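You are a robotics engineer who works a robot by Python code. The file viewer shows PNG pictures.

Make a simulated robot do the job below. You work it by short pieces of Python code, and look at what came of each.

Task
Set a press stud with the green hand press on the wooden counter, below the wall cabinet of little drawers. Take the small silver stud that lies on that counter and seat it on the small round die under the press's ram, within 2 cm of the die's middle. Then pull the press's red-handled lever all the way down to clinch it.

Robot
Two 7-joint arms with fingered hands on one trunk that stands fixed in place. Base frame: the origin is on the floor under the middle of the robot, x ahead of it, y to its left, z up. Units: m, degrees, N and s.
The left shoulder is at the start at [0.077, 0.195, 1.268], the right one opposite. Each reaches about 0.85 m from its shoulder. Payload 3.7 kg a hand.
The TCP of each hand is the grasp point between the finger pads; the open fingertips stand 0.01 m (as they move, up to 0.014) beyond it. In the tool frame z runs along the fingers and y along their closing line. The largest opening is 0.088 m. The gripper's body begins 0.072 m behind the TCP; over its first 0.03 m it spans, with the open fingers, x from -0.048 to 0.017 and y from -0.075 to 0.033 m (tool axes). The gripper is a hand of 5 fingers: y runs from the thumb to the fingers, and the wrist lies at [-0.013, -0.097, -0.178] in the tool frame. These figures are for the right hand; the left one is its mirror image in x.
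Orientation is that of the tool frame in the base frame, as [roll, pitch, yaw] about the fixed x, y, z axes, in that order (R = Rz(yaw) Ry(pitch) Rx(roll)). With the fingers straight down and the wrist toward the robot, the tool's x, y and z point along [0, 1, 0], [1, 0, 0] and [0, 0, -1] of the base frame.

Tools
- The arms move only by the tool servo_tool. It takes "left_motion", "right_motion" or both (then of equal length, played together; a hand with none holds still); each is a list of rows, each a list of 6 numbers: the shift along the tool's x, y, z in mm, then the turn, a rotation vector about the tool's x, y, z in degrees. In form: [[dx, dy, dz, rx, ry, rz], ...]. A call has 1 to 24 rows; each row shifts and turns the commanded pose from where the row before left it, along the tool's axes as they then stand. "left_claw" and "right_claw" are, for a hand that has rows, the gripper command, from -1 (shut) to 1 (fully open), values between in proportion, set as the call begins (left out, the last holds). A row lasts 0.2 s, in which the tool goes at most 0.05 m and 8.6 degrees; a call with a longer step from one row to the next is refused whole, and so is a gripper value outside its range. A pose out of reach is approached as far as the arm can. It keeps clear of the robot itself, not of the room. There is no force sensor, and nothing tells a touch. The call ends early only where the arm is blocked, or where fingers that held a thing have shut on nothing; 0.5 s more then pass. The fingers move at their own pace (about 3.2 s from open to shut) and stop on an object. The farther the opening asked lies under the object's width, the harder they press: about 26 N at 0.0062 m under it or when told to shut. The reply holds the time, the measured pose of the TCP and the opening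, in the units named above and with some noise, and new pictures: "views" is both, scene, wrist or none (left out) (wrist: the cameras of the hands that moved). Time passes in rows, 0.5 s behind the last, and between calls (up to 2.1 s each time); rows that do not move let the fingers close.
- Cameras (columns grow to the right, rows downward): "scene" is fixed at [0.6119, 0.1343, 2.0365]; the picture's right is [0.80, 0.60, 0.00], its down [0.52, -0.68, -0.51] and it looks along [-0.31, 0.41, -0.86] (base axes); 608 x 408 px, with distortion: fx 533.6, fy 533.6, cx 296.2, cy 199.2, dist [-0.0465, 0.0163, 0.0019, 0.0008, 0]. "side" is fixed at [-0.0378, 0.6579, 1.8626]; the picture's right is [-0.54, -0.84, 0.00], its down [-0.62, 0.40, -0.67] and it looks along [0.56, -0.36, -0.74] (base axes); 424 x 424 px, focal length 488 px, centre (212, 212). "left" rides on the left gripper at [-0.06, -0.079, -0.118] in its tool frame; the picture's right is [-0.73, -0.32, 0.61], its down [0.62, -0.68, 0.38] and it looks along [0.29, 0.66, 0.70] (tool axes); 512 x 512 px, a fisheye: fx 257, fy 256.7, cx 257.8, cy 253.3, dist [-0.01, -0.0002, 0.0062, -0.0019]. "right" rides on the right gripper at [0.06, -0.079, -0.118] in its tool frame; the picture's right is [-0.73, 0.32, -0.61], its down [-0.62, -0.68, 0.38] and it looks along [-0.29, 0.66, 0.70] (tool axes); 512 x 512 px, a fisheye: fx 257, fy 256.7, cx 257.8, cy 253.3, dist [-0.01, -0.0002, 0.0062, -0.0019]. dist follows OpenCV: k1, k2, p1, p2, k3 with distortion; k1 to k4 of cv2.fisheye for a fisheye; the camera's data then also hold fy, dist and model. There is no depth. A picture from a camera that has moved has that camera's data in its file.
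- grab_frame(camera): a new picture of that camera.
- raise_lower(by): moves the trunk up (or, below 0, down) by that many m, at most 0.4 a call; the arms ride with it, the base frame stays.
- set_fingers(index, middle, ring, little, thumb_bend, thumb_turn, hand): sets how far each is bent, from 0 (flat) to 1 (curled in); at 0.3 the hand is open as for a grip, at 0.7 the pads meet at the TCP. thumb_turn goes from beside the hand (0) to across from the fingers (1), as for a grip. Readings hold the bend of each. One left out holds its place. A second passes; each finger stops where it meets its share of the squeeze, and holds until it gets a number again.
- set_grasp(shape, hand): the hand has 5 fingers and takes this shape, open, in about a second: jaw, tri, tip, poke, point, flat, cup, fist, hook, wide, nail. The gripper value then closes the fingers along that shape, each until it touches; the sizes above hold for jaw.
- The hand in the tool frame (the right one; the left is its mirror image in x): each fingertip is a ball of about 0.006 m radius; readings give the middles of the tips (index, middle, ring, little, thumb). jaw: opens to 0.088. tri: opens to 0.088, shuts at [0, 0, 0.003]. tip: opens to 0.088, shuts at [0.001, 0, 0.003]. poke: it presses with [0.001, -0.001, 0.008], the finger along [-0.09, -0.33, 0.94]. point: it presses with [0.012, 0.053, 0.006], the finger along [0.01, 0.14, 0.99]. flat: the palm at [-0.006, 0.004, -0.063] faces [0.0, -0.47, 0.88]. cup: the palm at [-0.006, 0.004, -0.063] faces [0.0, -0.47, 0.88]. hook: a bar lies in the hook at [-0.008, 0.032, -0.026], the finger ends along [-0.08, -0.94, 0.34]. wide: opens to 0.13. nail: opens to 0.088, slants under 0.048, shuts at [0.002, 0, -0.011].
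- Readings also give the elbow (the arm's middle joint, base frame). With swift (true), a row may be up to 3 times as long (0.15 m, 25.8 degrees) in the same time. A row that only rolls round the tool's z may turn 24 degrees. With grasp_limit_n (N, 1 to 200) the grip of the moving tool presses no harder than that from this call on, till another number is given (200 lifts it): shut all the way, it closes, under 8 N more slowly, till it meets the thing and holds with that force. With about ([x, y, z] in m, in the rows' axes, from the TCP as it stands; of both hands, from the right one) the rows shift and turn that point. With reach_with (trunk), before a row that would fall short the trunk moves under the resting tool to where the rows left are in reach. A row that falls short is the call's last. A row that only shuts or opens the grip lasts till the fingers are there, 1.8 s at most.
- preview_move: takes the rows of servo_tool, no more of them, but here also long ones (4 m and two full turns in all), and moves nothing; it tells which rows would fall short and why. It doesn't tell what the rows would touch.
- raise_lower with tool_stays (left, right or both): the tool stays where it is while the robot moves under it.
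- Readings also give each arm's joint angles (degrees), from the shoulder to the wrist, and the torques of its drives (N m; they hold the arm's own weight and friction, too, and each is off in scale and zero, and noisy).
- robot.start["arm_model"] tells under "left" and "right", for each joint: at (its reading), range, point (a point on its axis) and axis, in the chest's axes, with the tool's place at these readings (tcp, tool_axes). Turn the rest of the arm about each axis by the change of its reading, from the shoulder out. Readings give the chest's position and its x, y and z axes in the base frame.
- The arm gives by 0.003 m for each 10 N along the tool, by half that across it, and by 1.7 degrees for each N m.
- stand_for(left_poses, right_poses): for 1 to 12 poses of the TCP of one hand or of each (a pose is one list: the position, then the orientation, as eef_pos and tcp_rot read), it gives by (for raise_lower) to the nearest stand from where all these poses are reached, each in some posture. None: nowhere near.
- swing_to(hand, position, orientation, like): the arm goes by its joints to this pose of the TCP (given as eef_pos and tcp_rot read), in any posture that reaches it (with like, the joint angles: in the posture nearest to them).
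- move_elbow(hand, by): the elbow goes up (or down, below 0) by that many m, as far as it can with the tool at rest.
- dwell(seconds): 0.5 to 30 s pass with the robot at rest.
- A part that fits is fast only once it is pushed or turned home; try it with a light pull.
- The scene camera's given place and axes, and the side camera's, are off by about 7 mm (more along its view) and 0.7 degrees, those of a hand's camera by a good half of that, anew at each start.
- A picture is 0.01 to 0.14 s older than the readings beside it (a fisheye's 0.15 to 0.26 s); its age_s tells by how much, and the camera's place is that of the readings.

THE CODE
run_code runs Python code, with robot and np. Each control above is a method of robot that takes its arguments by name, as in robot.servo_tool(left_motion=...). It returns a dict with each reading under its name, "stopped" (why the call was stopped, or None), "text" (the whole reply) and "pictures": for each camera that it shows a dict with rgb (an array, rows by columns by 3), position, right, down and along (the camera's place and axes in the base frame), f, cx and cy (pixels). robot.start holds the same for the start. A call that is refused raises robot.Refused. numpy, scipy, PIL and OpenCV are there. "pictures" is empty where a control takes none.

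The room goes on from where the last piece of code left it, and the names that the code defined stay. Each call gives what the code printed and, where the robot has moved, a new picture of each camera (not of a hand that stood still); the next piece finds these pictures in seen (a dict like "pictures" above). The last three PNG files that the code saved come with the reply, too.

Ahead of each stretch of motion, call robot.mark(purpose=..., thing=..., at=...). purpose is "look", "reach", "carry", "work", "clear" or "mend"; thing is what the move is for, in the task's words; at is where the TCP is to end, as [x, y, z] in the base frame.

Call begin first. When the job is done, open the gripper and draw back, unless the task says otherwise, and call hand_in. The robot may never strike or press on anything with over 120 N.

Request:
begin()

```text
The code runs in /workdir/runs/start0.
t: 0.0
left_eef_pos: [0.4062, 0.4464, 1.5]
left_tcp_rot: [180.0, -0.1, 89.9]
left_gripper_width: 0.0878
left_shape: jaw
left_bend: [0.3, 0.3, 0.3, 0.3, 0.3, 0.97]
left_fingertips: [[-0.0052, 0.0485, 0.0018], [0.0089, 0.0503, 0.0031], [0.0228, 0.0511, -0.0003], [0.0355, 0.0473, -0.0162], [0.0008, -0.0505, 0.0013]]
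left_joint angles: [10.0, 123.1, 34.3, 76.5, 117.4, -94.0, 6.0]
left_joint torques: [4.26, 14.51, 6.28, -2.53, -0.01, 0.44, 0.24]
left_elbow: [0.0843, 0.4637, 1.4634]
right_eef_pos: [0.4294, 0.0474, 1.4515]
right_tcp_rot: [-180.0, -0.1, 90.0]
right_gripper_width: 0.0878
right_shape: jaw
right_bend: [0.3, 0.3, 0.3, 0.3, 0.3, 0.97]
right_fingertips: [[0.0051, 0.0494, 0.0025], [-0.0086, 0.0504, 0.0036], [-0.0236, 0.0505, -0.0004], [-0.036, 0.0479, -0.0153], [0.0, -0.0499, 0.001]]
right_joint angles: [145.5, 15.0, -84.4, 89.2, -77.0, 99.0, -104.1]
right_joint torques: [9.59, 2.61, 6.41, -5.0, -0.5, -0.23, -0.02]
right_elbow: [0.2848, -0.2531, 1.5228]
trunk travel left (down, up): [-0.286, 0.129]
chest position: [0.0562, 0.0006, 1.2712]
chest axes: [[0.996, 0.0, -0.0894], [0.0, 1.0, 0.0], [0.0894, 0.0, 0.996]]
at 0 s; pictures: scene, right, left, side
```

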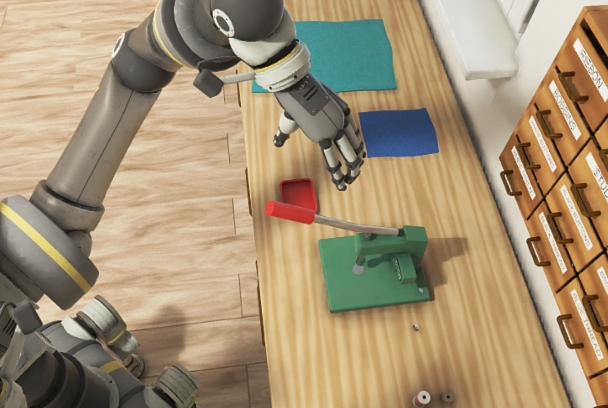

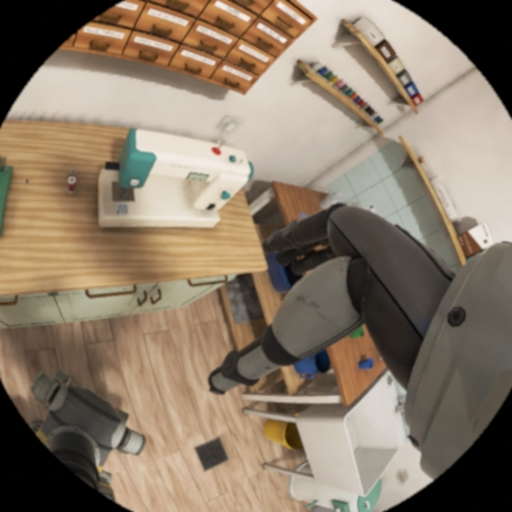

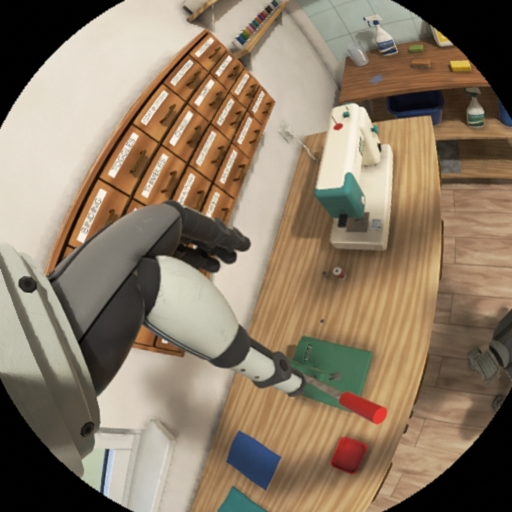

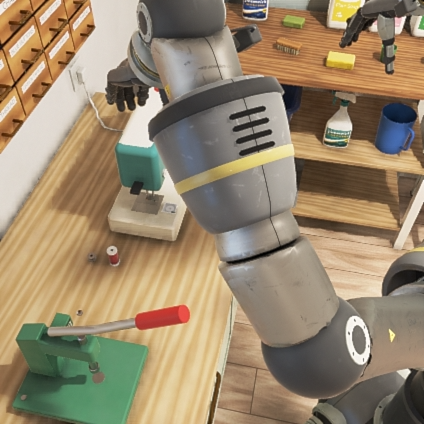

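```python
import numpy as np, cv2
from PIL import Image
s=robot.start
print(s.keys())
for k,p in s['pictures'].items():
    print(k,{a:(b if a!='rgb' else b.shape) for a,b in p.items()})
print(s['arm_model'])
def crop(p,box,scale,name):
    im=Image.fromarray(p['rgb'] if isinstance(p,dict) else p).crop(box)
    im=im.resize((int(im.width*scale),int(im.height*scale)),Image.BICUBIC)
    im.save(name)
P=s['pictures']
crop(P['scene'],(250,170,470,350),5,'a.png')
crop(P['side'],(0,270,210,424),5,'b.png')
crop(P['left'],(270,300,410,440),7,'c.png')
```

```text
dict_keys(['stopped', 'text', 't', 'left_eef_pos', 'left_tcp_rot', 'left_gripper_width', 'left_shape', 'left_bend', 'left_fingertips', 'left_joint angles', 'left_joint torques', 'left_elbow', 'right_eef_pos', 'right_tcp_rot', 'right_gripper_width', 'right_shape', 'right_bend', 'right_fingertips', 'right_joint angles', 'right_joint torques', 'right_elbow', 'trunk travel left (down, up)', 'chest position', 'chest axes', 'pictures', 'arm_model'])
scene {'position': array([0.6119, 0.1343, 2.0365]), 'right': array([0.7973, 0.6035, 0.    ]), 'down': array([ 0.5175, -0.6837, -0.5146]), 'along': array([-0.3106,  0.4103, -0.8574]), 'f': 533.6, 'cx': 296.2, 'cy': 199.2, 'fy': 533.6, 'dist': array([-0.0465,  0.0163,  0.0019,  0.0008,  0.    ]), 'model': 'radial', 'age_s': 0.023, 'rgb': (408, 608, 3)}
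right {'position': array([0.3501, 0.1063, 1.5679]), 'right': array([ 0.3233, -0.7274,  0.6053]), 'down': array([-0.6818, -0.6226, -0.384 ]), 'along': array([ 0.6562, -0.2885, -0.6972]), 'f': 257.0, 'cx': 257.8, 'cy': 253.3, 'fy': 256.7, 'dist': array([-0.01  , -0.0002,  0.0062, -0.0019]), 'model': 'fisheye', 'age_s': 0.234, 'rgb': (512, 512, 3)}
left {'position': array([0.3265, 0.3879, 1.6169]), 'right': array([-0.3224, -0.7265, -0.6068]), 'down': array([-0.6817,  0.623 , -0.3837]), 'along': array([ 0.6568,  0.2899, -0.6961]), 'f': 257.0, 'cx': 257.8, 'cy': 253.3, 'fy': 256.7, 'dist': array([-0.01  , -0.0002,  0.0062, -0.0019]), 'model': 'fisheye', 'age_s': 0.223, 'rgb': (512, 512, 3)}
side {'position': array([-0.0378,  0.6579,  1.8626]), 'right': array([-0.5442, -0.839 ,  0.    ]), 'down': array([-0.6227,  0.4039, -0.6701]), 'along': array([ 0.5622, -0.3647, -0.7423]), 'f': 488.1, 'cx': 212.0, 'cy': 212.0, 'age_s': 0.013, 'rgb': (424, 424, 3)}
{'left': {'at': [9.98, 123.07, 34.32, 76.54, 117.35, -93.97, 6.0], 'range': [[-66.0, 170.0], [-23.0, 147.0], [-147.0, 147.0], [2.0, 144.0], [-164.0, 164.0], [-115.0, 115.0], [-172.0, 172.0]], 'point': [[0.02, 0.125, 0.0], [0.02, 0.195, 0.0], [0.0105, 0.2787, 0.0537], [0.0104, 0.4647, 0.1971], [0.0703, 0.481, 0.279], [0.2143, 0.4593, 0.4288], [0.2512, 0.4593, 0.388]], 'axis': [[0.0, -1.0, 0.0], [0.9849, 0.0, 0.1734], [0.0946, -0.838, -0.5374], [0.6753, 0.4507, -0.5838], [-0.6893, 0.1041, -0.7169], [-0.0773, -0.9945, -0.0701], [-0.6709, -0.0001, 0.7416]], 'slides': [False, False, False, False, False, False, False], 'tcp': [0.3267, 0.4467, 0.2603], 'tool_axes': [[-0.0003, 1.0, -0.0001], [0.996, 0.0003, 0.0895], [0.0895, 0.0, -0.996]]}, 'right': {'at': [145.55, 15.0, -84.41, 89.2, -76.96, 99.03, -104.08], 'range': [[-66.0, 170.0], [-23.0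, 147.0], [-147.0, 147.0], [2.0, 144.0], [-164.0, 164.0], [-115.0, 115.0], [-172.0, 172.0]], 'point': [[0.02, -0.125, 0.0], [0.02, -0.195, 0.0], [0.0745, -0.2208, 0.0795], [0.2038, -0.2523, 0.2731], [0.2274, -0.1663, 0.3243], [0.2426, 0.0337, 0.3824], [0.2795, 0.0338, 0.3416]], 'axis': [[0.0, -1.0, 0.0], [0.8246, 0.0, -0.5657], [0.5465, -0.2588, 0.7965], [-0.8349, -0.0941, 0.5423], [0.073, 0.9576, 0.2786], [-0.7198, 0.2439, -0.65], [0.6704, 0.0009, -0.742]], 'slides': [False, False, False, False, False, False, False], 'tcp': [0.3549, 0.0465, 0.2139], 'tool_axes': [[-0.0001, 1.0, 0.0011], [0.996, 0.0, 0.0888], [0.0888, 0.0011, -0.996]]}}
at 0 s; pictures: a.png, b.png, c.png
```

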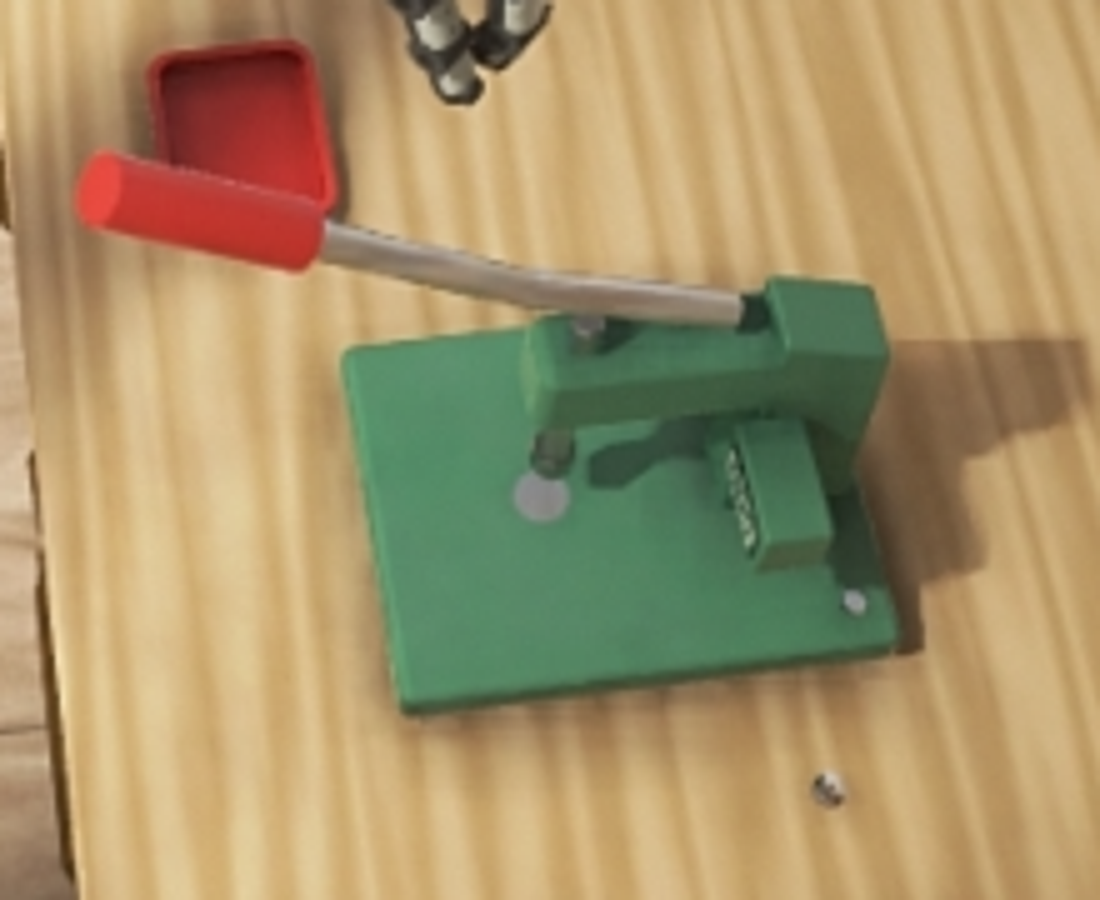

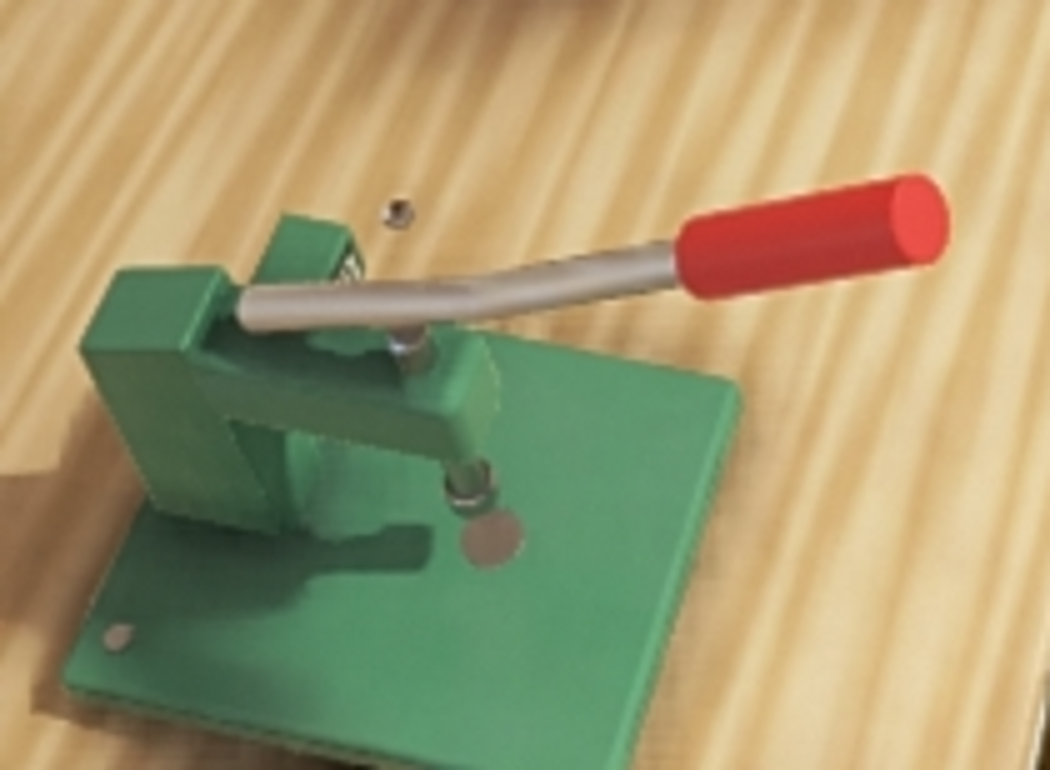

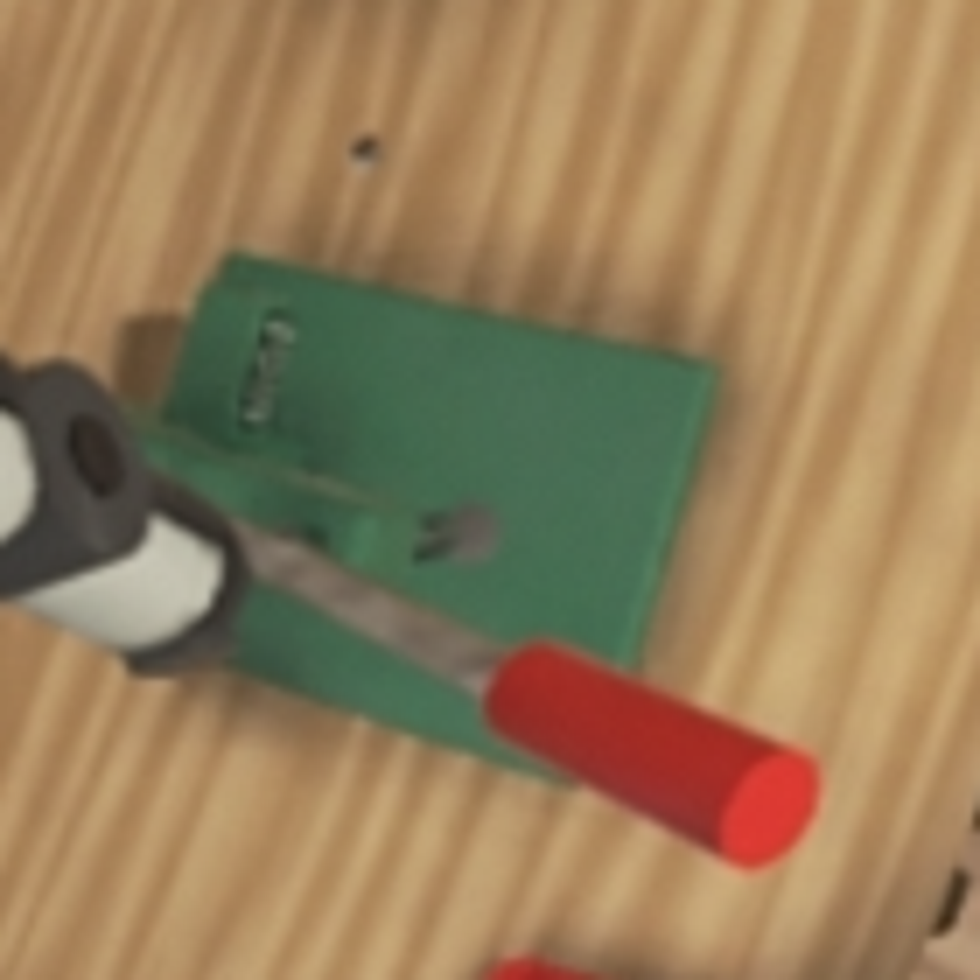

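```python
from scipy.spatial.transform import Rotation as Rot
from scipy.optimize import least_squares
def camR(p): return np.array([p['right'],p['down'],p['along']],float).T
def Kmat(p): return np.array([[p['f'],0,p['cx']],[0,p.get('fy',p['f']),p['cy']],[0,0,1.]])
def proj(p,X):
    X=np.atleast_2d(np.array(X,float)); Xc=(X-p['position'])@camR(p)
    m=p.get('model')
    if m=='fisheye':
        r=np.hypot(Xc[:,0],Xc[:,1]); th=np.arctan2(r,Xc[:,2]); k=p['dist']
        td=th*(1+k[0]*th**2+k[1]*th**4+k[2]*th**6+k[3]*th**8)
        x=Xc[:,0]/np.maximum(r,1e-9)*td; y=Xc[:,1]/np.maximum(r,1e-9)*td
    else:
        x=Xc[:,0]/Xc[:,2]; y=Xc[:,1]/Xc[:,2]
        if m=='radial':
            k1,k2,p1,p2,k3=p['dist']; r2=x*x+y*y; d=1+k1*r2+k2*r2**2+k3*r2**3
            x,y=x*d+2*p1*x*y+p2*(r2+2*x*x), y*d+p1*(r2+2*y*y)+2*p2*x*y
    return np.c_[p['f']*x+p['cx'],p.get('fy',p['f'])*y+p['cy']]
def ray(p,uv):
    uv=np.array(uv,float).reshape(1,1,2); m=p.get('model')
    if m=='fisheye':
        x=(uv[0,0,0]-p['cx'])/p['f']; y=(uv[0,0,1]-p['cy'])/p['fy']; td=np.hypot(x,y); th=td; k=p['dist']
        for _ in range(20): th=td/(1+k[0]*th**2+k[1]*th**4+k[2]*th**6+k[3]*th**8)
        d=np.array([x/td*np.sin(th),y/td*np.sin(th),np.cos(th)])
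    else:
        n=cv2.undistortPoints(uv,Kmat(p),np.array(p['dist']) if m=='radial' else None)[0,0]; d=np.array([n[0],n[1],1]); d/=np.linalg.norm(d)
    return camR(p)@d
def tri(obs):
    A=np.zeros((3,3)); b=np.zeros(3)
    for p,uv in obs:
        d=ray(p,uv); M=np.eye(3)-np.outer(d,d); A+=M; b+=M@p['position']
    X=np.linalg.solve(A,b)
    return X,[np.round(proj(p,X)[0]-uv,1) for p,uv in obs]
def onz(p,uv,z):
    d=ray(p,uv); return p['position']+d*(z-p['position'][2])/d[2]
def avg(cam,n=8):
    fs=[]
    for i in range(n):
        r=robot.grab_frame(camera=cam); p=r['pictures'][cam]; fs.append(p['rgb'].astype(float))
    p=dict(p); p['rgb']=np.clip(np.mean(fs,0),0,255).astype(np.uint8); return p
S0={c:avg(c) for c in ['scene','side','left','right']}
def A(u,v): return (250+u/5-.5,170+v/5-.5)
def B(u,v): return (0+u/5-.5,270+v/5-.5)
def C(u,v): return (270+u/7-.5,300+v/7-.5)
pts={'stud':(A(828,790),B(398,213),C(365,152)),'die':(A(541,495),B(492,538),C(468,535)),
'hend':(A(100,190),B(920,218),C(770,810)),'cornerNR':(A(402,705),B(740,382),C(720,368))}
for k,(a,b,c) in pts.items():
    print(k,tri([(P['scene'],a),(P['side'],b),(P['left'],c)]))
    print('   ',tri([(P['scene'],a),(P['side'],b)]))
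crop(S0['right'],(0,130,130,260),7,'c.png')
crop(S0['scene'],(300,210,450,345),7,'a.png')
crop(S0['side'],(0,295,160,424),7,'b.png')
```

```text
stud (array([0.61055718, 0.59214632, 0.88374156]), [array([ 5.5, -1.9]), array([ 2.6, -1.3]), array([2.4, 1.5])])
    (array([0.60763991, 0.59121839, 0.87834685]), [array([ 3.7, -1.6]), array([4. , 0.6])])
die (array([0.43350892, 0.62188767, 0.90774374]), [array([ 4.8, -1.6]), array([ 2.2, -1. ]), array([2.6, 1.2])])
    (array([0.43041471, 0.62019821, 0.9045474 ]), [array([ 3.1, -1.3]), array([3.9, 0.5])])
hend (array([0.29648933, 0.48626856, 1.2255469 ]), [array([ 4.5, -0.6]), array([ 2.9, -0.3]), array([2.2, 1.4])])
    (array([0.29442663, 0.48550628, 1.22566705]), [array([ 3.3, -1. ]), array([4.1, 0.4])])
cornerNR (array([0.44012084, 0.5033594 , 0.90149196]), [array([ 5.1, -1.4]), array([ 3.2, -0.4]), array([1.8, 0.9])])
    (array([0.43771064, 0.50214754, 0.90008656]), [array([ 3.9, -1.4]), array([4.3, 0.5])])
at 0 s; pictures: c.png, a.png, b.png
```

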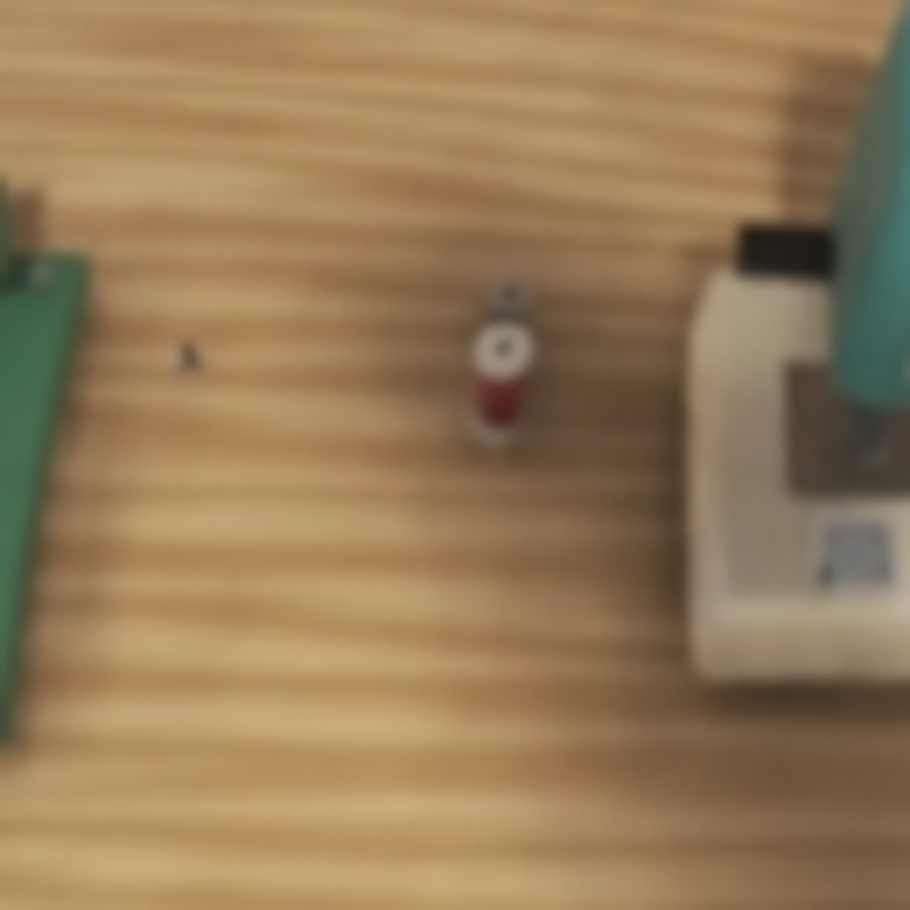

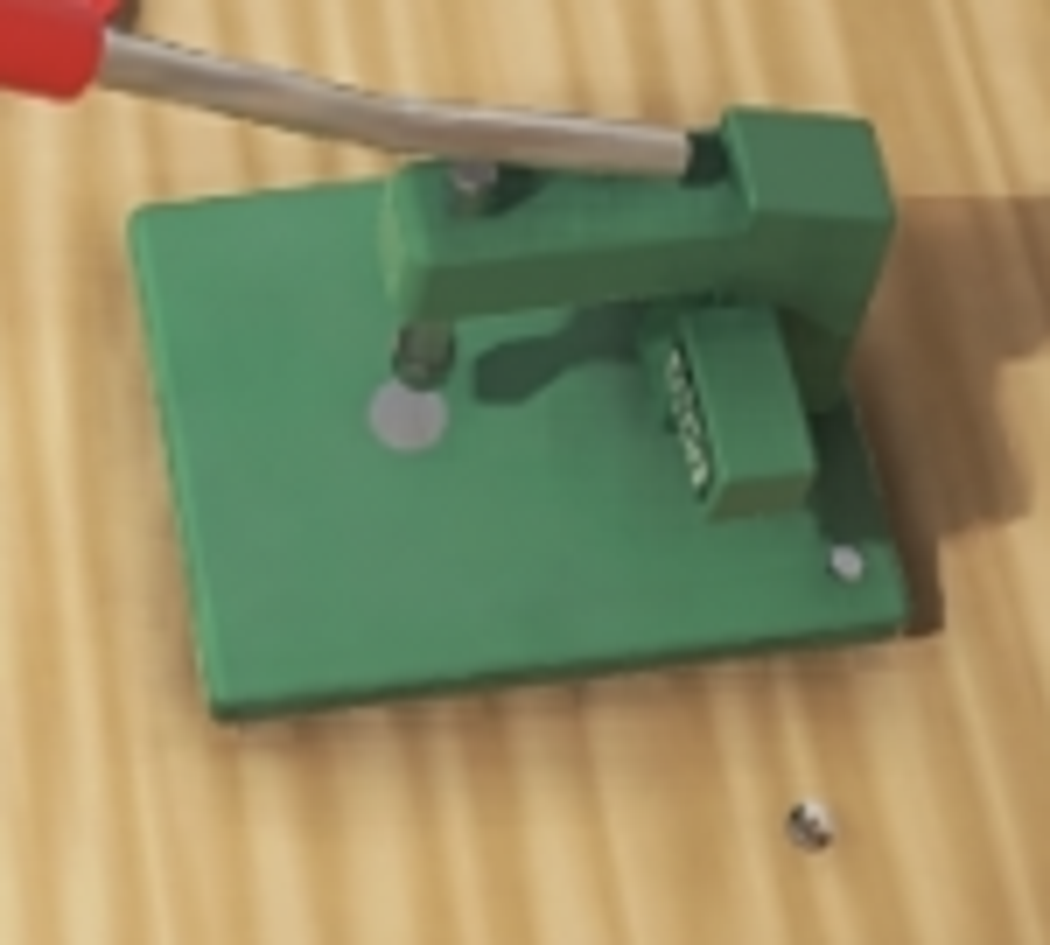

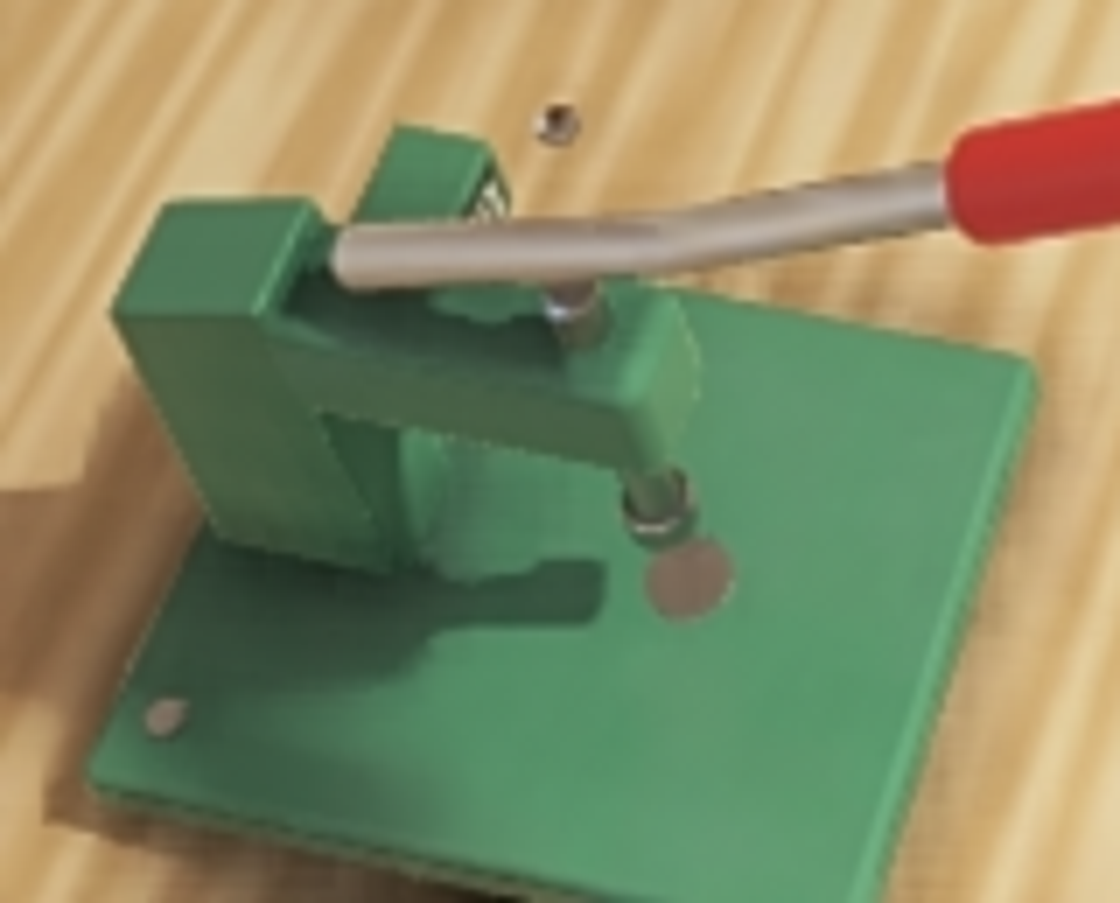

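```python
def Rof(rpy): return Rot.from_euler('xyz',rpy,degrees=True).as_matrix()
def tipsW(r,h): return np.array(r[h+'_eef_pos'])+np.array(r[h+'_fingertips'])@Rof(r[h+'_tcp_rot']).T
from PIL import ImageDraw
def cropm(p,box,scale,name,X=None,col=(255,0,255),uv=None):
    im=Image.fromarray(p['rgb']).crop(box); im=im.resize((int(im.width*scale),int(im.height*scale)),Image.BICUBIC)
    d=ImageDraw.Draw(im)
    L=[]
    if X is not None: L+=list(proj(p,X))
    if uv is not None: L+=list(uv)
    for u,v in L:
        x=(u+.5-box[0])*scale; y=(v+.5-box[1])*scale
        d.ellipse([x-3,y-3,x+3,y+3],outline=col)
    im.save(name)
cropm(S0['scene'],(240,10,460,230),5,'a.png',tipsW(s,'left'))
cropm(S0['side'],(70,0,424,290),3.5,'b.png',np.r_[tipsW(s,'left'),tipsW(s,'right')])
cropm(S0['left'],(190,200,450,512),4,'c.png',tipsW(s,'left'))
```

```text
at 0 s; pictures: a.png, b.png, c.png
```

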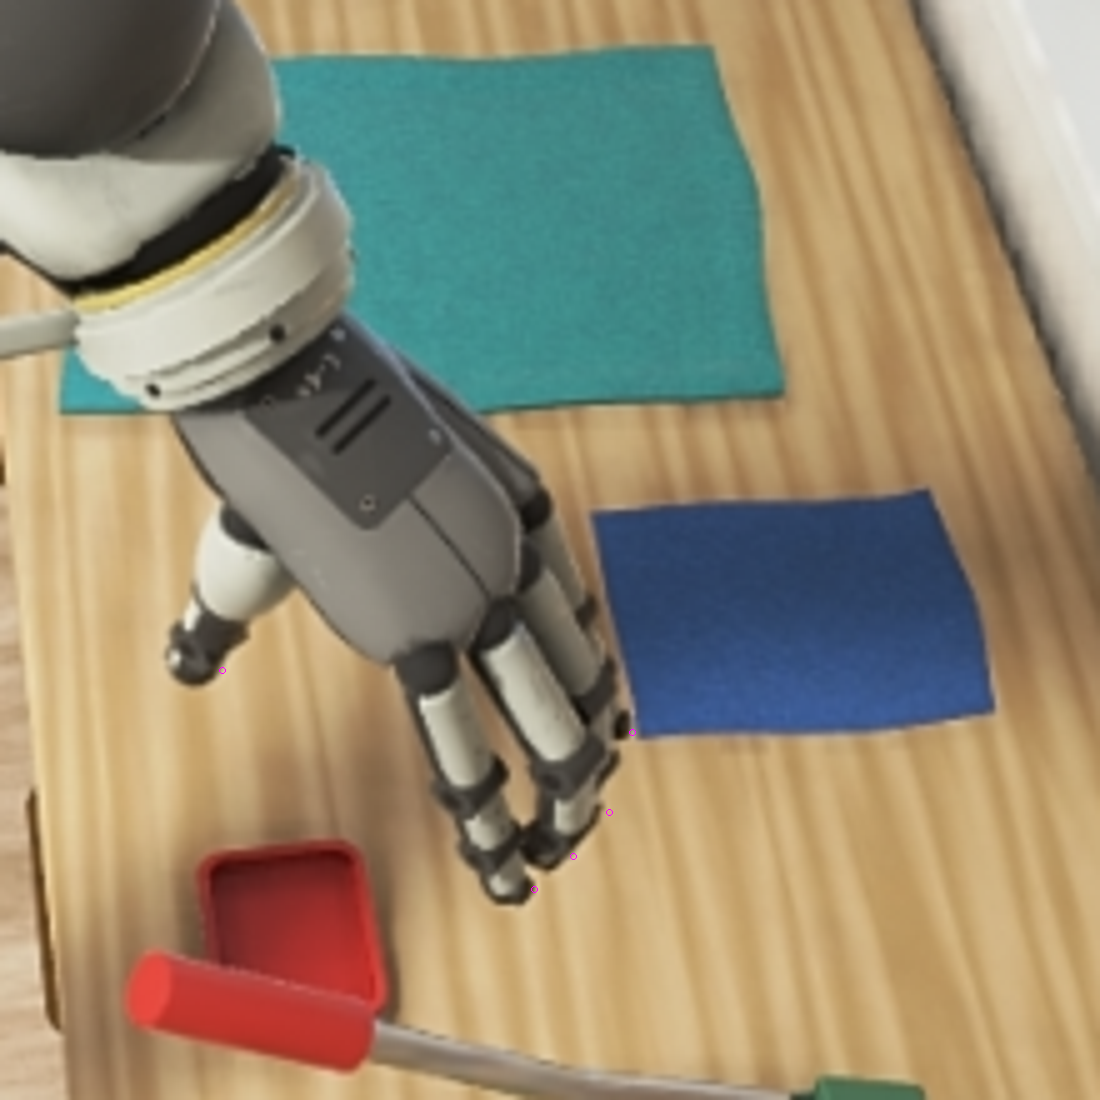

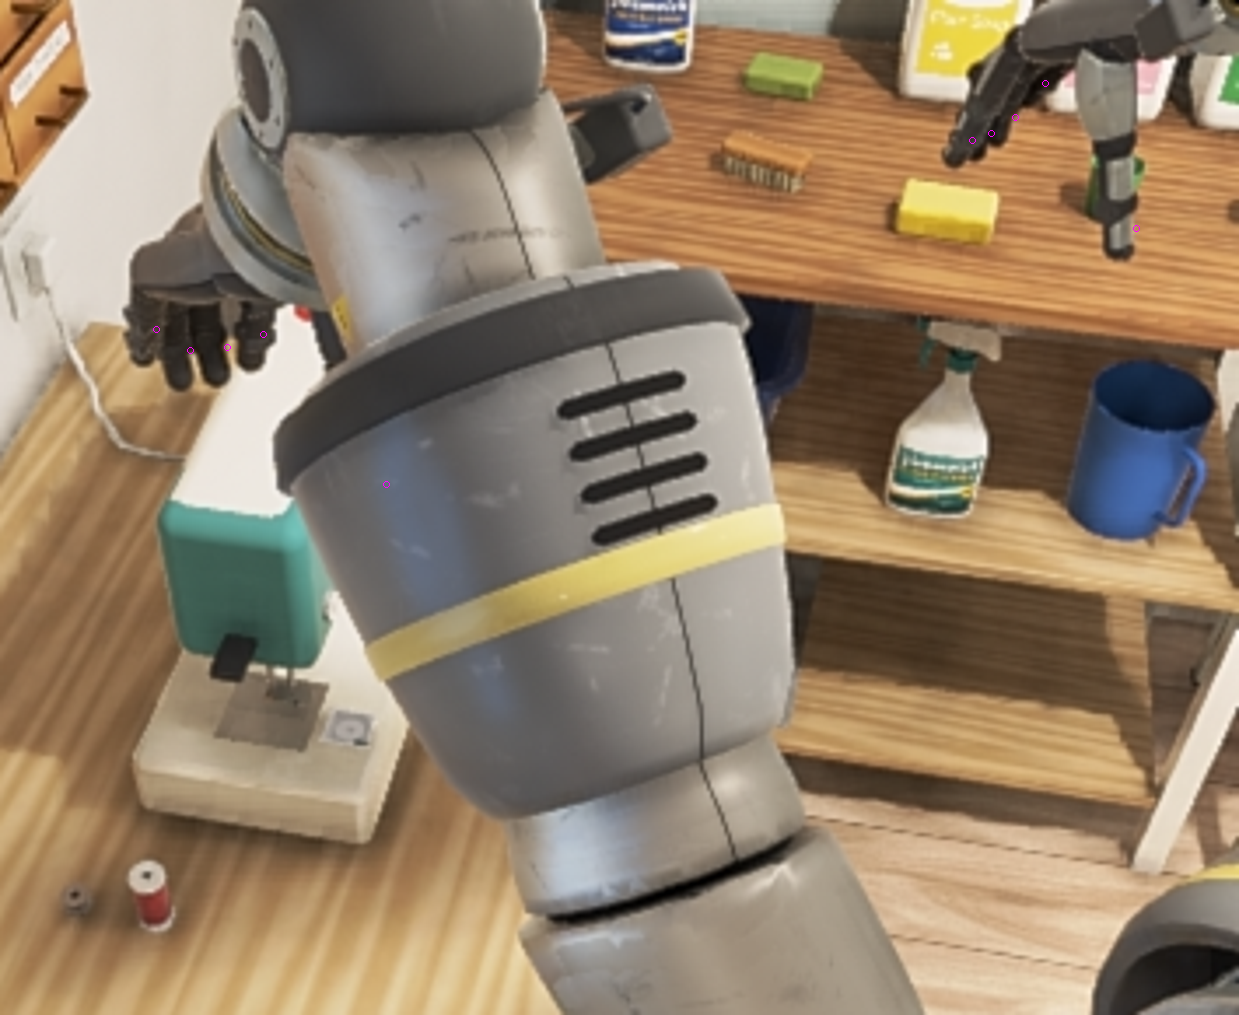

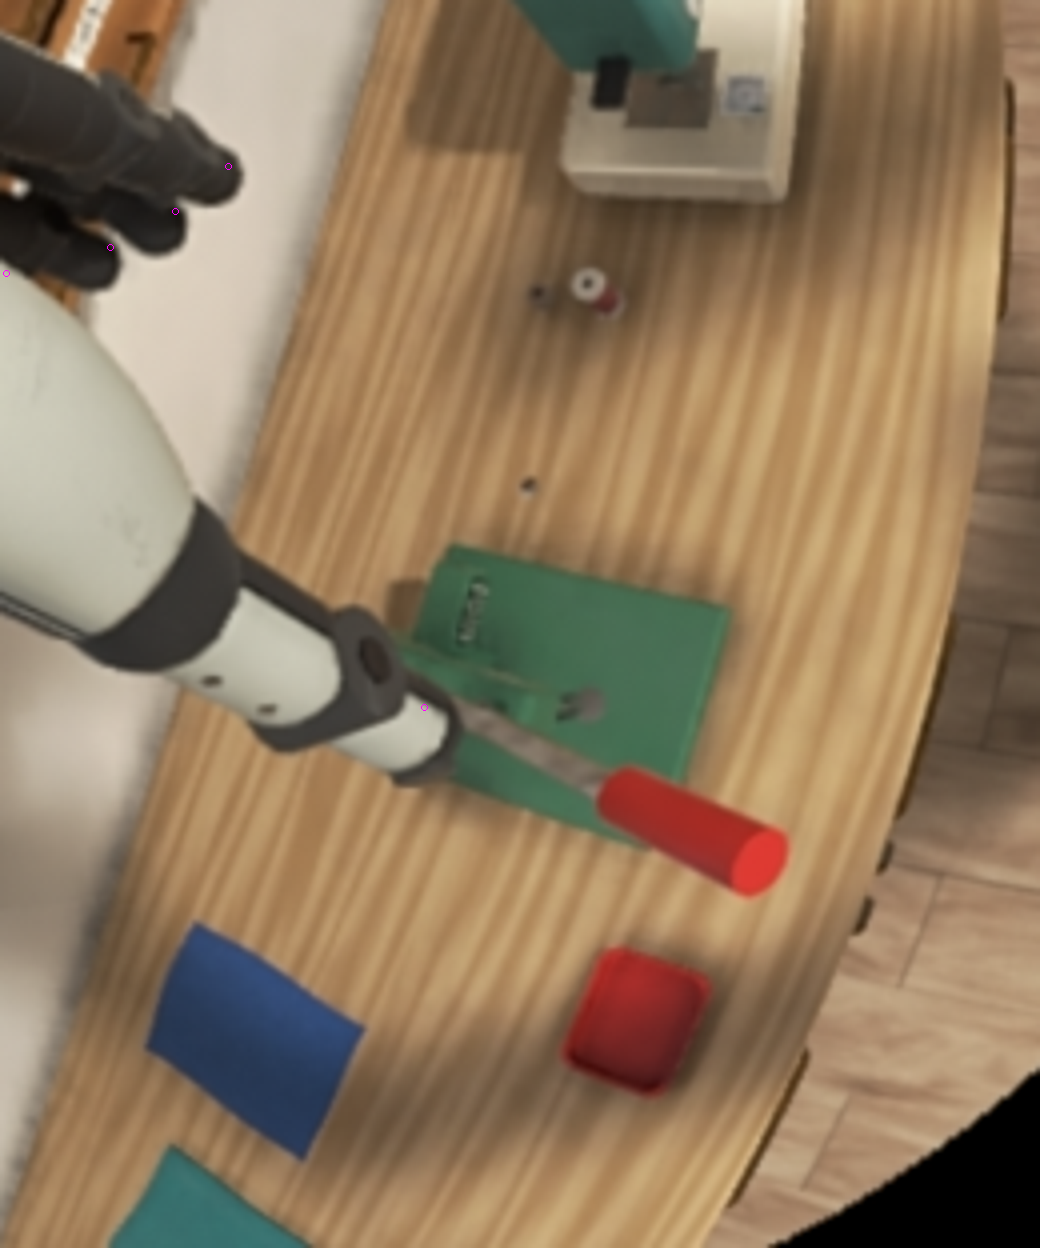

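```python
cropm(S0['scene'],(380,270,500,408),7,'a.png')
cropm(S0['left'],(330,10,512,150),6,'b.png')
cropm(S0['right'],(190,200,350,410),5,'c.png',tipsW(s,'right'))
```

```text
at 0 s; pictures: a.png, b.png, c.png
```

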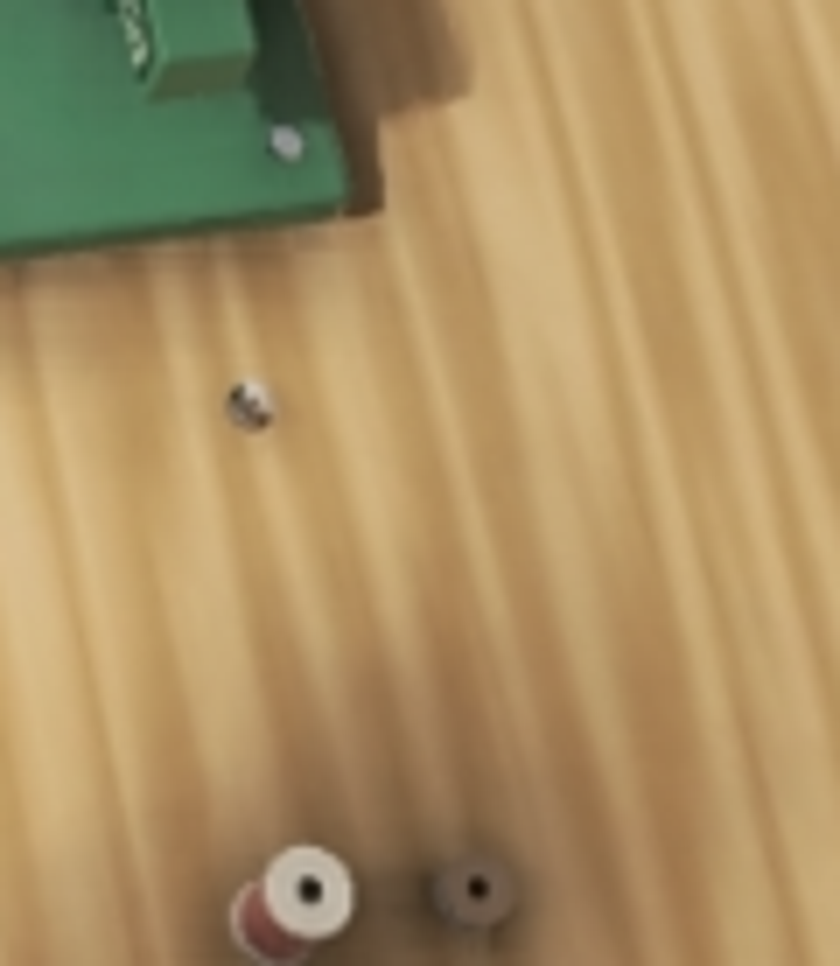

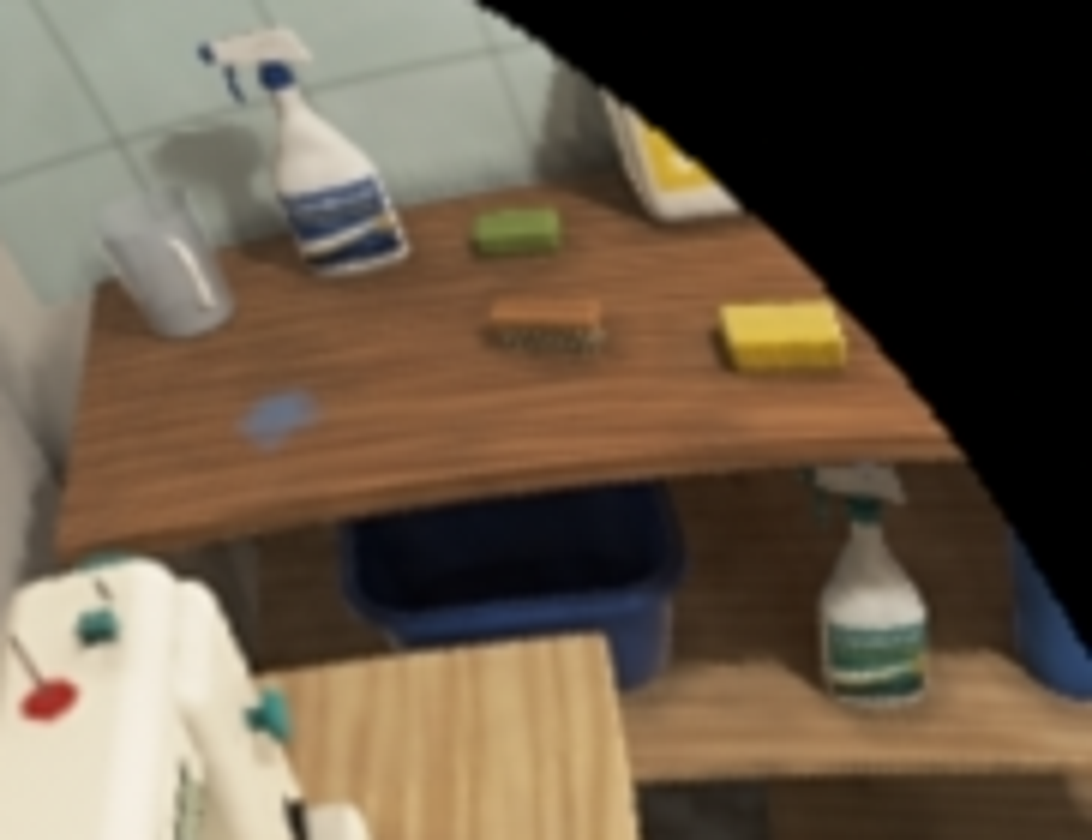

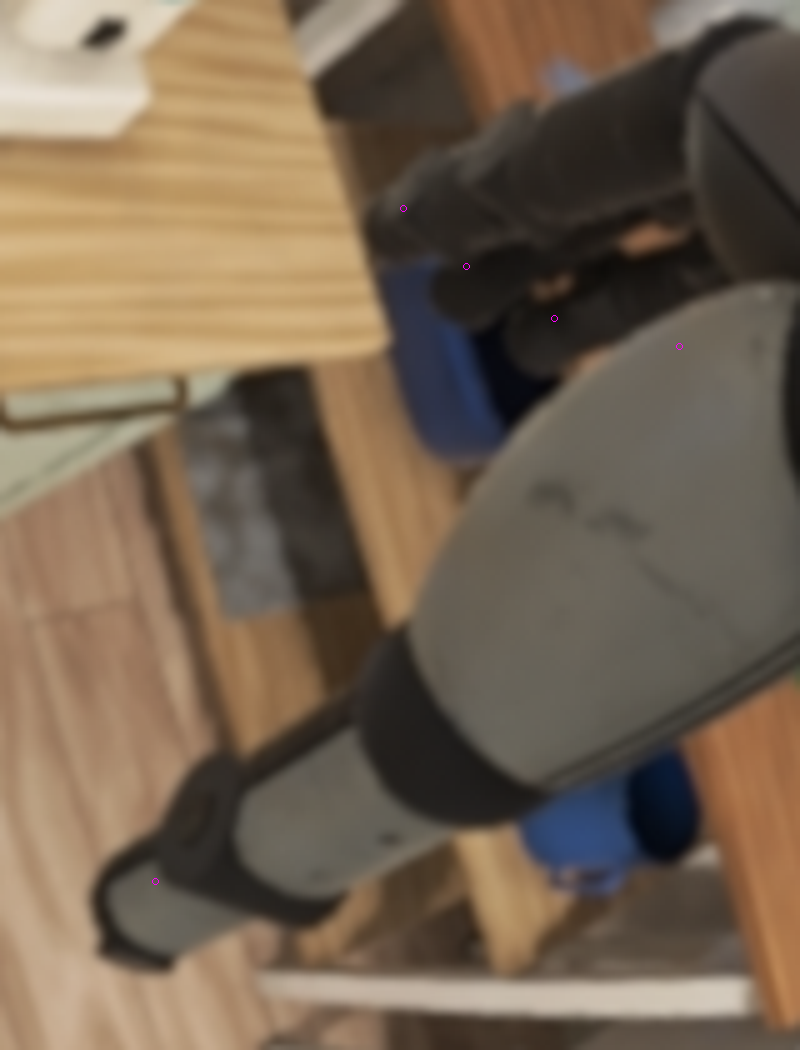

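```python
def U(box,sc): return lambda u,v:(box[0]+u/sc-.5,box[1]+v/sc-.5)
sa=U((240,10),5); sb=U((380,270),7); sc_=U((300,210),7)
la=U((190,200),4); lb=U((330,10),6)
da=U((70,0),3.5); db=U((0,295),7)
ra=U((0,130),7); rb=U((190,200),5)
OBS={ # name: {view:uv}
'stud':{'scene':sb(251,406),'side':db(557,124),'left':C(365,152),'right':ra(186,357)},
'die':{'scene':sc_(408,416),'side':db(689,578),'left':C(468,535)},
'hend':{'scene':A(100,190),'side':B(920,218),'left':C(770,810)},
'cNR':{'scene':sc_(213,704),'side':db(1035,358),'left':C(718,368)},
'cFR':{'scene':sb(346,197),'left':C(232,252),'right':ra(85,258)},
'spool':{'scene':sb(310,890),'side':da(147,876),'left':la(588,284),'right':ra(503,347)},
'bobbin':{'scene':sb(478,888),'side':da(77,897),'left':la(539,293),'right':ra(510,293)},
'sq':{'side':da(348,729),'left':la(745,95),'right':ra(855,555)},
'pl':{'side':da(215,736),'left':la(626,126),'right':ra(788,493)},
'b1':{'scene':sa(593,512),'left':la(303,1161)},'b2':{'scene':sa(930,490),'left':la(147,1046)},
'b3':{'scene':sa(995,710),'left':la(197,921)},'b4':{'scene':sa(637,738),'left':la(365,1028)},
't1':{'scene':sa(785,395),'left':la(172,1145)},
'ysp':{'side':da(946,211),'left':lb(783,335)},'gsp':{'side':da(783,77),'left':lb(517,231)},
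'neck':{'side':da(962,360),'left':lb(865,512)},
'ccorner':{'left':lb(603,633),'right':rb(390,345)},
}
VIEWS={c:(c,S0[c]) for c in S0}
tl=tipsW(s,'left'); tr=tipsW(s,'right')
KNOWN=[('scene',tl[0],sa(510,882),2.0),('scene',tl[1],sa(547,848),2.0),('scene',tl[4],sa(197,665),2.5),
('side',tr[0],da(957,153),2.),('side',tr[4],da(1118,245),2.),('side',tl[1],da(179,375),2.),('side',tl[2],da(215,372),2.)]
CAMS=['scene','side','left','right']
def adj(p,x):
    q=dict(p); R=camR(p); R2=R@Rot.from_rotvec(x[3:]).as_matrix()
    q['position']=p['position']+R@x[:3]; q['right'],q['down'],q['along']=R2.T; return q
def BA(extra=None,verbose=True):
    names=list(OBS)
    X0=np.array([tri([(VIEWS[v][1],uv) for v,uv in OBS[n].items()])[0] for n in names])
    def f(x):
        cx={c:x[6*i:6*i+6] for i,c in enumerate(CAMS)}; X=x[24:].reshape(-1,3); r=[]
        V={v:adj(p,cx[c]) for v,(c,p) in VIEWS.items()}
        for c in CAMS:
            k=1 if c in('scene','side') else .55
            r+=list(cx[c][:3]/(np.array([.004,.004,.006])*k))+list(cx[c][3:]/np.radians(.45*k))
        for n,Xi in zip(names,X):
            for v,uv in OBS[n].items(): r+=list((proj(V[v],Xi)[0]-uv)/.4)
        for v,Xi,uv,sg in KNOWN: r+=list((proj(V[v],Xi)[0]-uv)/sg)
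        if extra: r+=extra(dict(zip(names,X)))
        return np.array(r)
    o=least_squares(f,np.r_[np.zeros(24),X0.ravel()],loss='soft_l1',f_scale=2)
    cov=np.linalg.inv(o.jac.T@o.jac); sd=np.sqrt(np.diag(cov))[24:].reshape(-1,3)
    cx={c:o.x[6*i:6*i+6] for i,c in enumerate(CAMS)}; X=dict(zip(names,o.x[24:].reshape(-1,3)))
    if verbose:
        for c in CAMS: print(c,np.round(cx[c][:3]*1000,1),np.round(np.degrees(cx[c][3:]),2))
        for i,n in enumerate(names): print(n,np.round(X[n],4),np.round(sd[i]*1000,1),{v:tuple(np.round(proj(adj(VIEWS[v][1],cx[VIEWS[v][0]]),X[n])[0]-uv,1).tolist()) for v,uv in OBS[n].items()})
    return cx,X
CX,X=BA()
def cal(c,p=None): return adj(p if p is not None else S0[c],CX[c])
np.set_printoptions(precision=4,suppress=True)
SC=cal('scene'); SD=cal('side'); LF=cal('left')
more={'hstart':(A(312,237),B(690,258),C(520,685)),'bend':(sc_(400,125),db(668,250),None),'root':(sc_(690,158),db(340,258),None),
'ramtop':(sc_(476,178),db(572,300),None),'rambot':(sc_(421,362),db(660,520),None),
'colFL':(sc_(728,108),db(262,318),None),'colFR':(sc_(752,208),db(312,200),None),'colBR':(sc_(892,218),db(165,202),None),'colBL':(sc_(870,120),db(113,314),None),
'cntR':(sc_(812,470),db(398,124),None),'cntRF':(sc_(722,480),db(487,143),None)}
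for k,(a,b,c) in more.items():
    o=[(SC,a),(SD,b)]+([(LF,c)] if c else []); print(k,*tri(o))
```

```text
scene [0.1 1.8 1. ] [ 0.06  0.58 -0.36]
side [ 0.7 -4.8 -3.7] [0.12 0.35 0.3 ]
left [ 2.  -0.1  3. ] [-0.06  0.37 -0.07]
right [ 1.1 -1.5 -0.8] [0.27 0.1  0.1 ]
stud [0.6144 0.5899 0.8861] [3.  3.2 6. ] {'scene': (0.1, -0.0), 'side': (0.0, -0.0), 'left': (0.1, 0.1), 'right': (-0.0, -0.0)}
die [0.4381 0.6195 0.9089] [2.4 3.2 5.8] {'scene': (-0.0, -0.2), 'side': (-0.2, 0.0), 'left': (0.3, -0.3)}
hend [0.3004 0.484  1.2284] [1.6 1.8 3. ] {'scene': (-0.2, 0.0), 'side': (-0.1, -0.0), 'left': (-0.0, -0.0)}
cNR [0.4439 0.5016 0.9069] [2.4 2.6 5.6] {'scene': (0.1, -0.1), 'side': (0.4, 0.2), 'left': (-0.4, -0.4)}
cFR [0.6036 0.6607 0.9024] [3.  3.9 6.5] {'scene': (-0.0, 0.1), 'left': (0.1, 0.2), 'right': (-0.0, -0.2)}
spool [0.7001 0.4595 0.9345] [3.3 2.6 5.6] {'scene': (0.1, -0.1), 'side': (-0.0, -0.2), 'left': (0.1, 0.0), 'right': (-0.1, 0.3)}
bobbin [0.7425 0.5011 0.8954] [3.7 2.9 6.2] {'scene': (0.0, 0.0), 'side': (-0.3, -0.5), 'left': (0.0, 0.2), 'right': (-0.2, 0.7)}
sq [0.7363 0.2777 0.9423] [4.1 2.3 6.1] {'side': (0.1, -0.0), 'left': (-0.2, 0.1), 'right': (0.0, 0.0)}
pl [0.7867 0.3618 0.9367] [4.7 2.6 6.9] {'side': (0.2, 0.6), 'left': (0.4, 0.1), 'right': (0.5, -17.3)}
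b1 [0.1672 1.0344 0.875 ] [ 5.5 14.  16.1] {'scene': (-0.0, 0.0), 'left': (-0.0, 0.0)}
b2 [0.3122 1.1612 0.8804] [ 3.6 12.9 12.7] {'scene': (-0.0, 0.2), 'left': (-0.2, 0.2)}
b3 [0.4173 1.0483 0.8792] [ 3.1  9.9 11. ] {'scene': (-0.1, 0.3), 'left': (-0.3, 0.2)}
b4 [0.276  0.911  0.8861] [ 3.4  9.3 12.4] {'scene': (0.1, -0.2), 'left': (0.2, -0.1)}
t1 [0.2063 1.1783 0.8751] [ 4.8 15.  14.7] {'scene': (-0.0, -0.2), 'left': (0.2, -0.2)}
ysp [ 1.0474 -0.6193  0.9225] [28.7 35.9 26.1] {'side': (0.0, -0.0), 'left': (0.0, 0.0)}
gsp [ 1.3607 -0.6595  0.9268] [75.3 73.  50.2] {'side': (-0.0, -0.1), 'left': (0.1, 0.1)}
neck [ 1.0094 -0.6542  0.7453] [23.8 31.7 27.4] {'side': (-0.1, 0.1), 'left': (0.1, -0.2)}
ccorner [ 0.966  -0.2355  0.8934] [13.4 10.4 15. ] {'left': (-0.0, -0.0), 'right': (-0.0, 0.0)}
hstart [0.3552 0.5381 1.1768] [array([-0.1,  0.2]), array([ 0.3, -0. ]), array([-0.4,  0.2])]
bend [0.4178 0.5993 1.1144] [array([-1.6,  0.6]), array([-2. , -0.4])]
root [0.4839 0.665  1.0741] [array([-0.2,  0.1]), array([-0.2, -0.1])]
ramtop [0.4385 0.6202 1.0769] [array([-0.2,  0.1]), array([-0.2, -0.1])]
rambot [0.4378 0.6201 0.9492] [array([ 0.2, -0.1]), array([0.2, 0. ])]
colFL [0.483  0.6885 1.0684] [array([-0.5,  0.2]), array([-0.6, -0.1])]
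colFR [0.5065 0.6648 1.0699] [array([ 0., -0.]), array([ 0.1, -0. ])]
colBR [0.5394 0.6976 1.0519] [array([ 0.2, -0.1]), array([0.3, 0. ])]
colBL [0.5168 0.7212 1.0509] [array([-0.5,  0.2]), array([-0.6, -0.1])]
cntR [0.5591 0.6358 1.0068] [array([ 0.2, -0.1]), array([0.2, 0. ])]
cntRF [0.5393 0.6169 1.0066] [array([ 0.2, -0.1]), array([0.2, 0. ])]
at 0 s; pictures: none, as the robot has not moved
```

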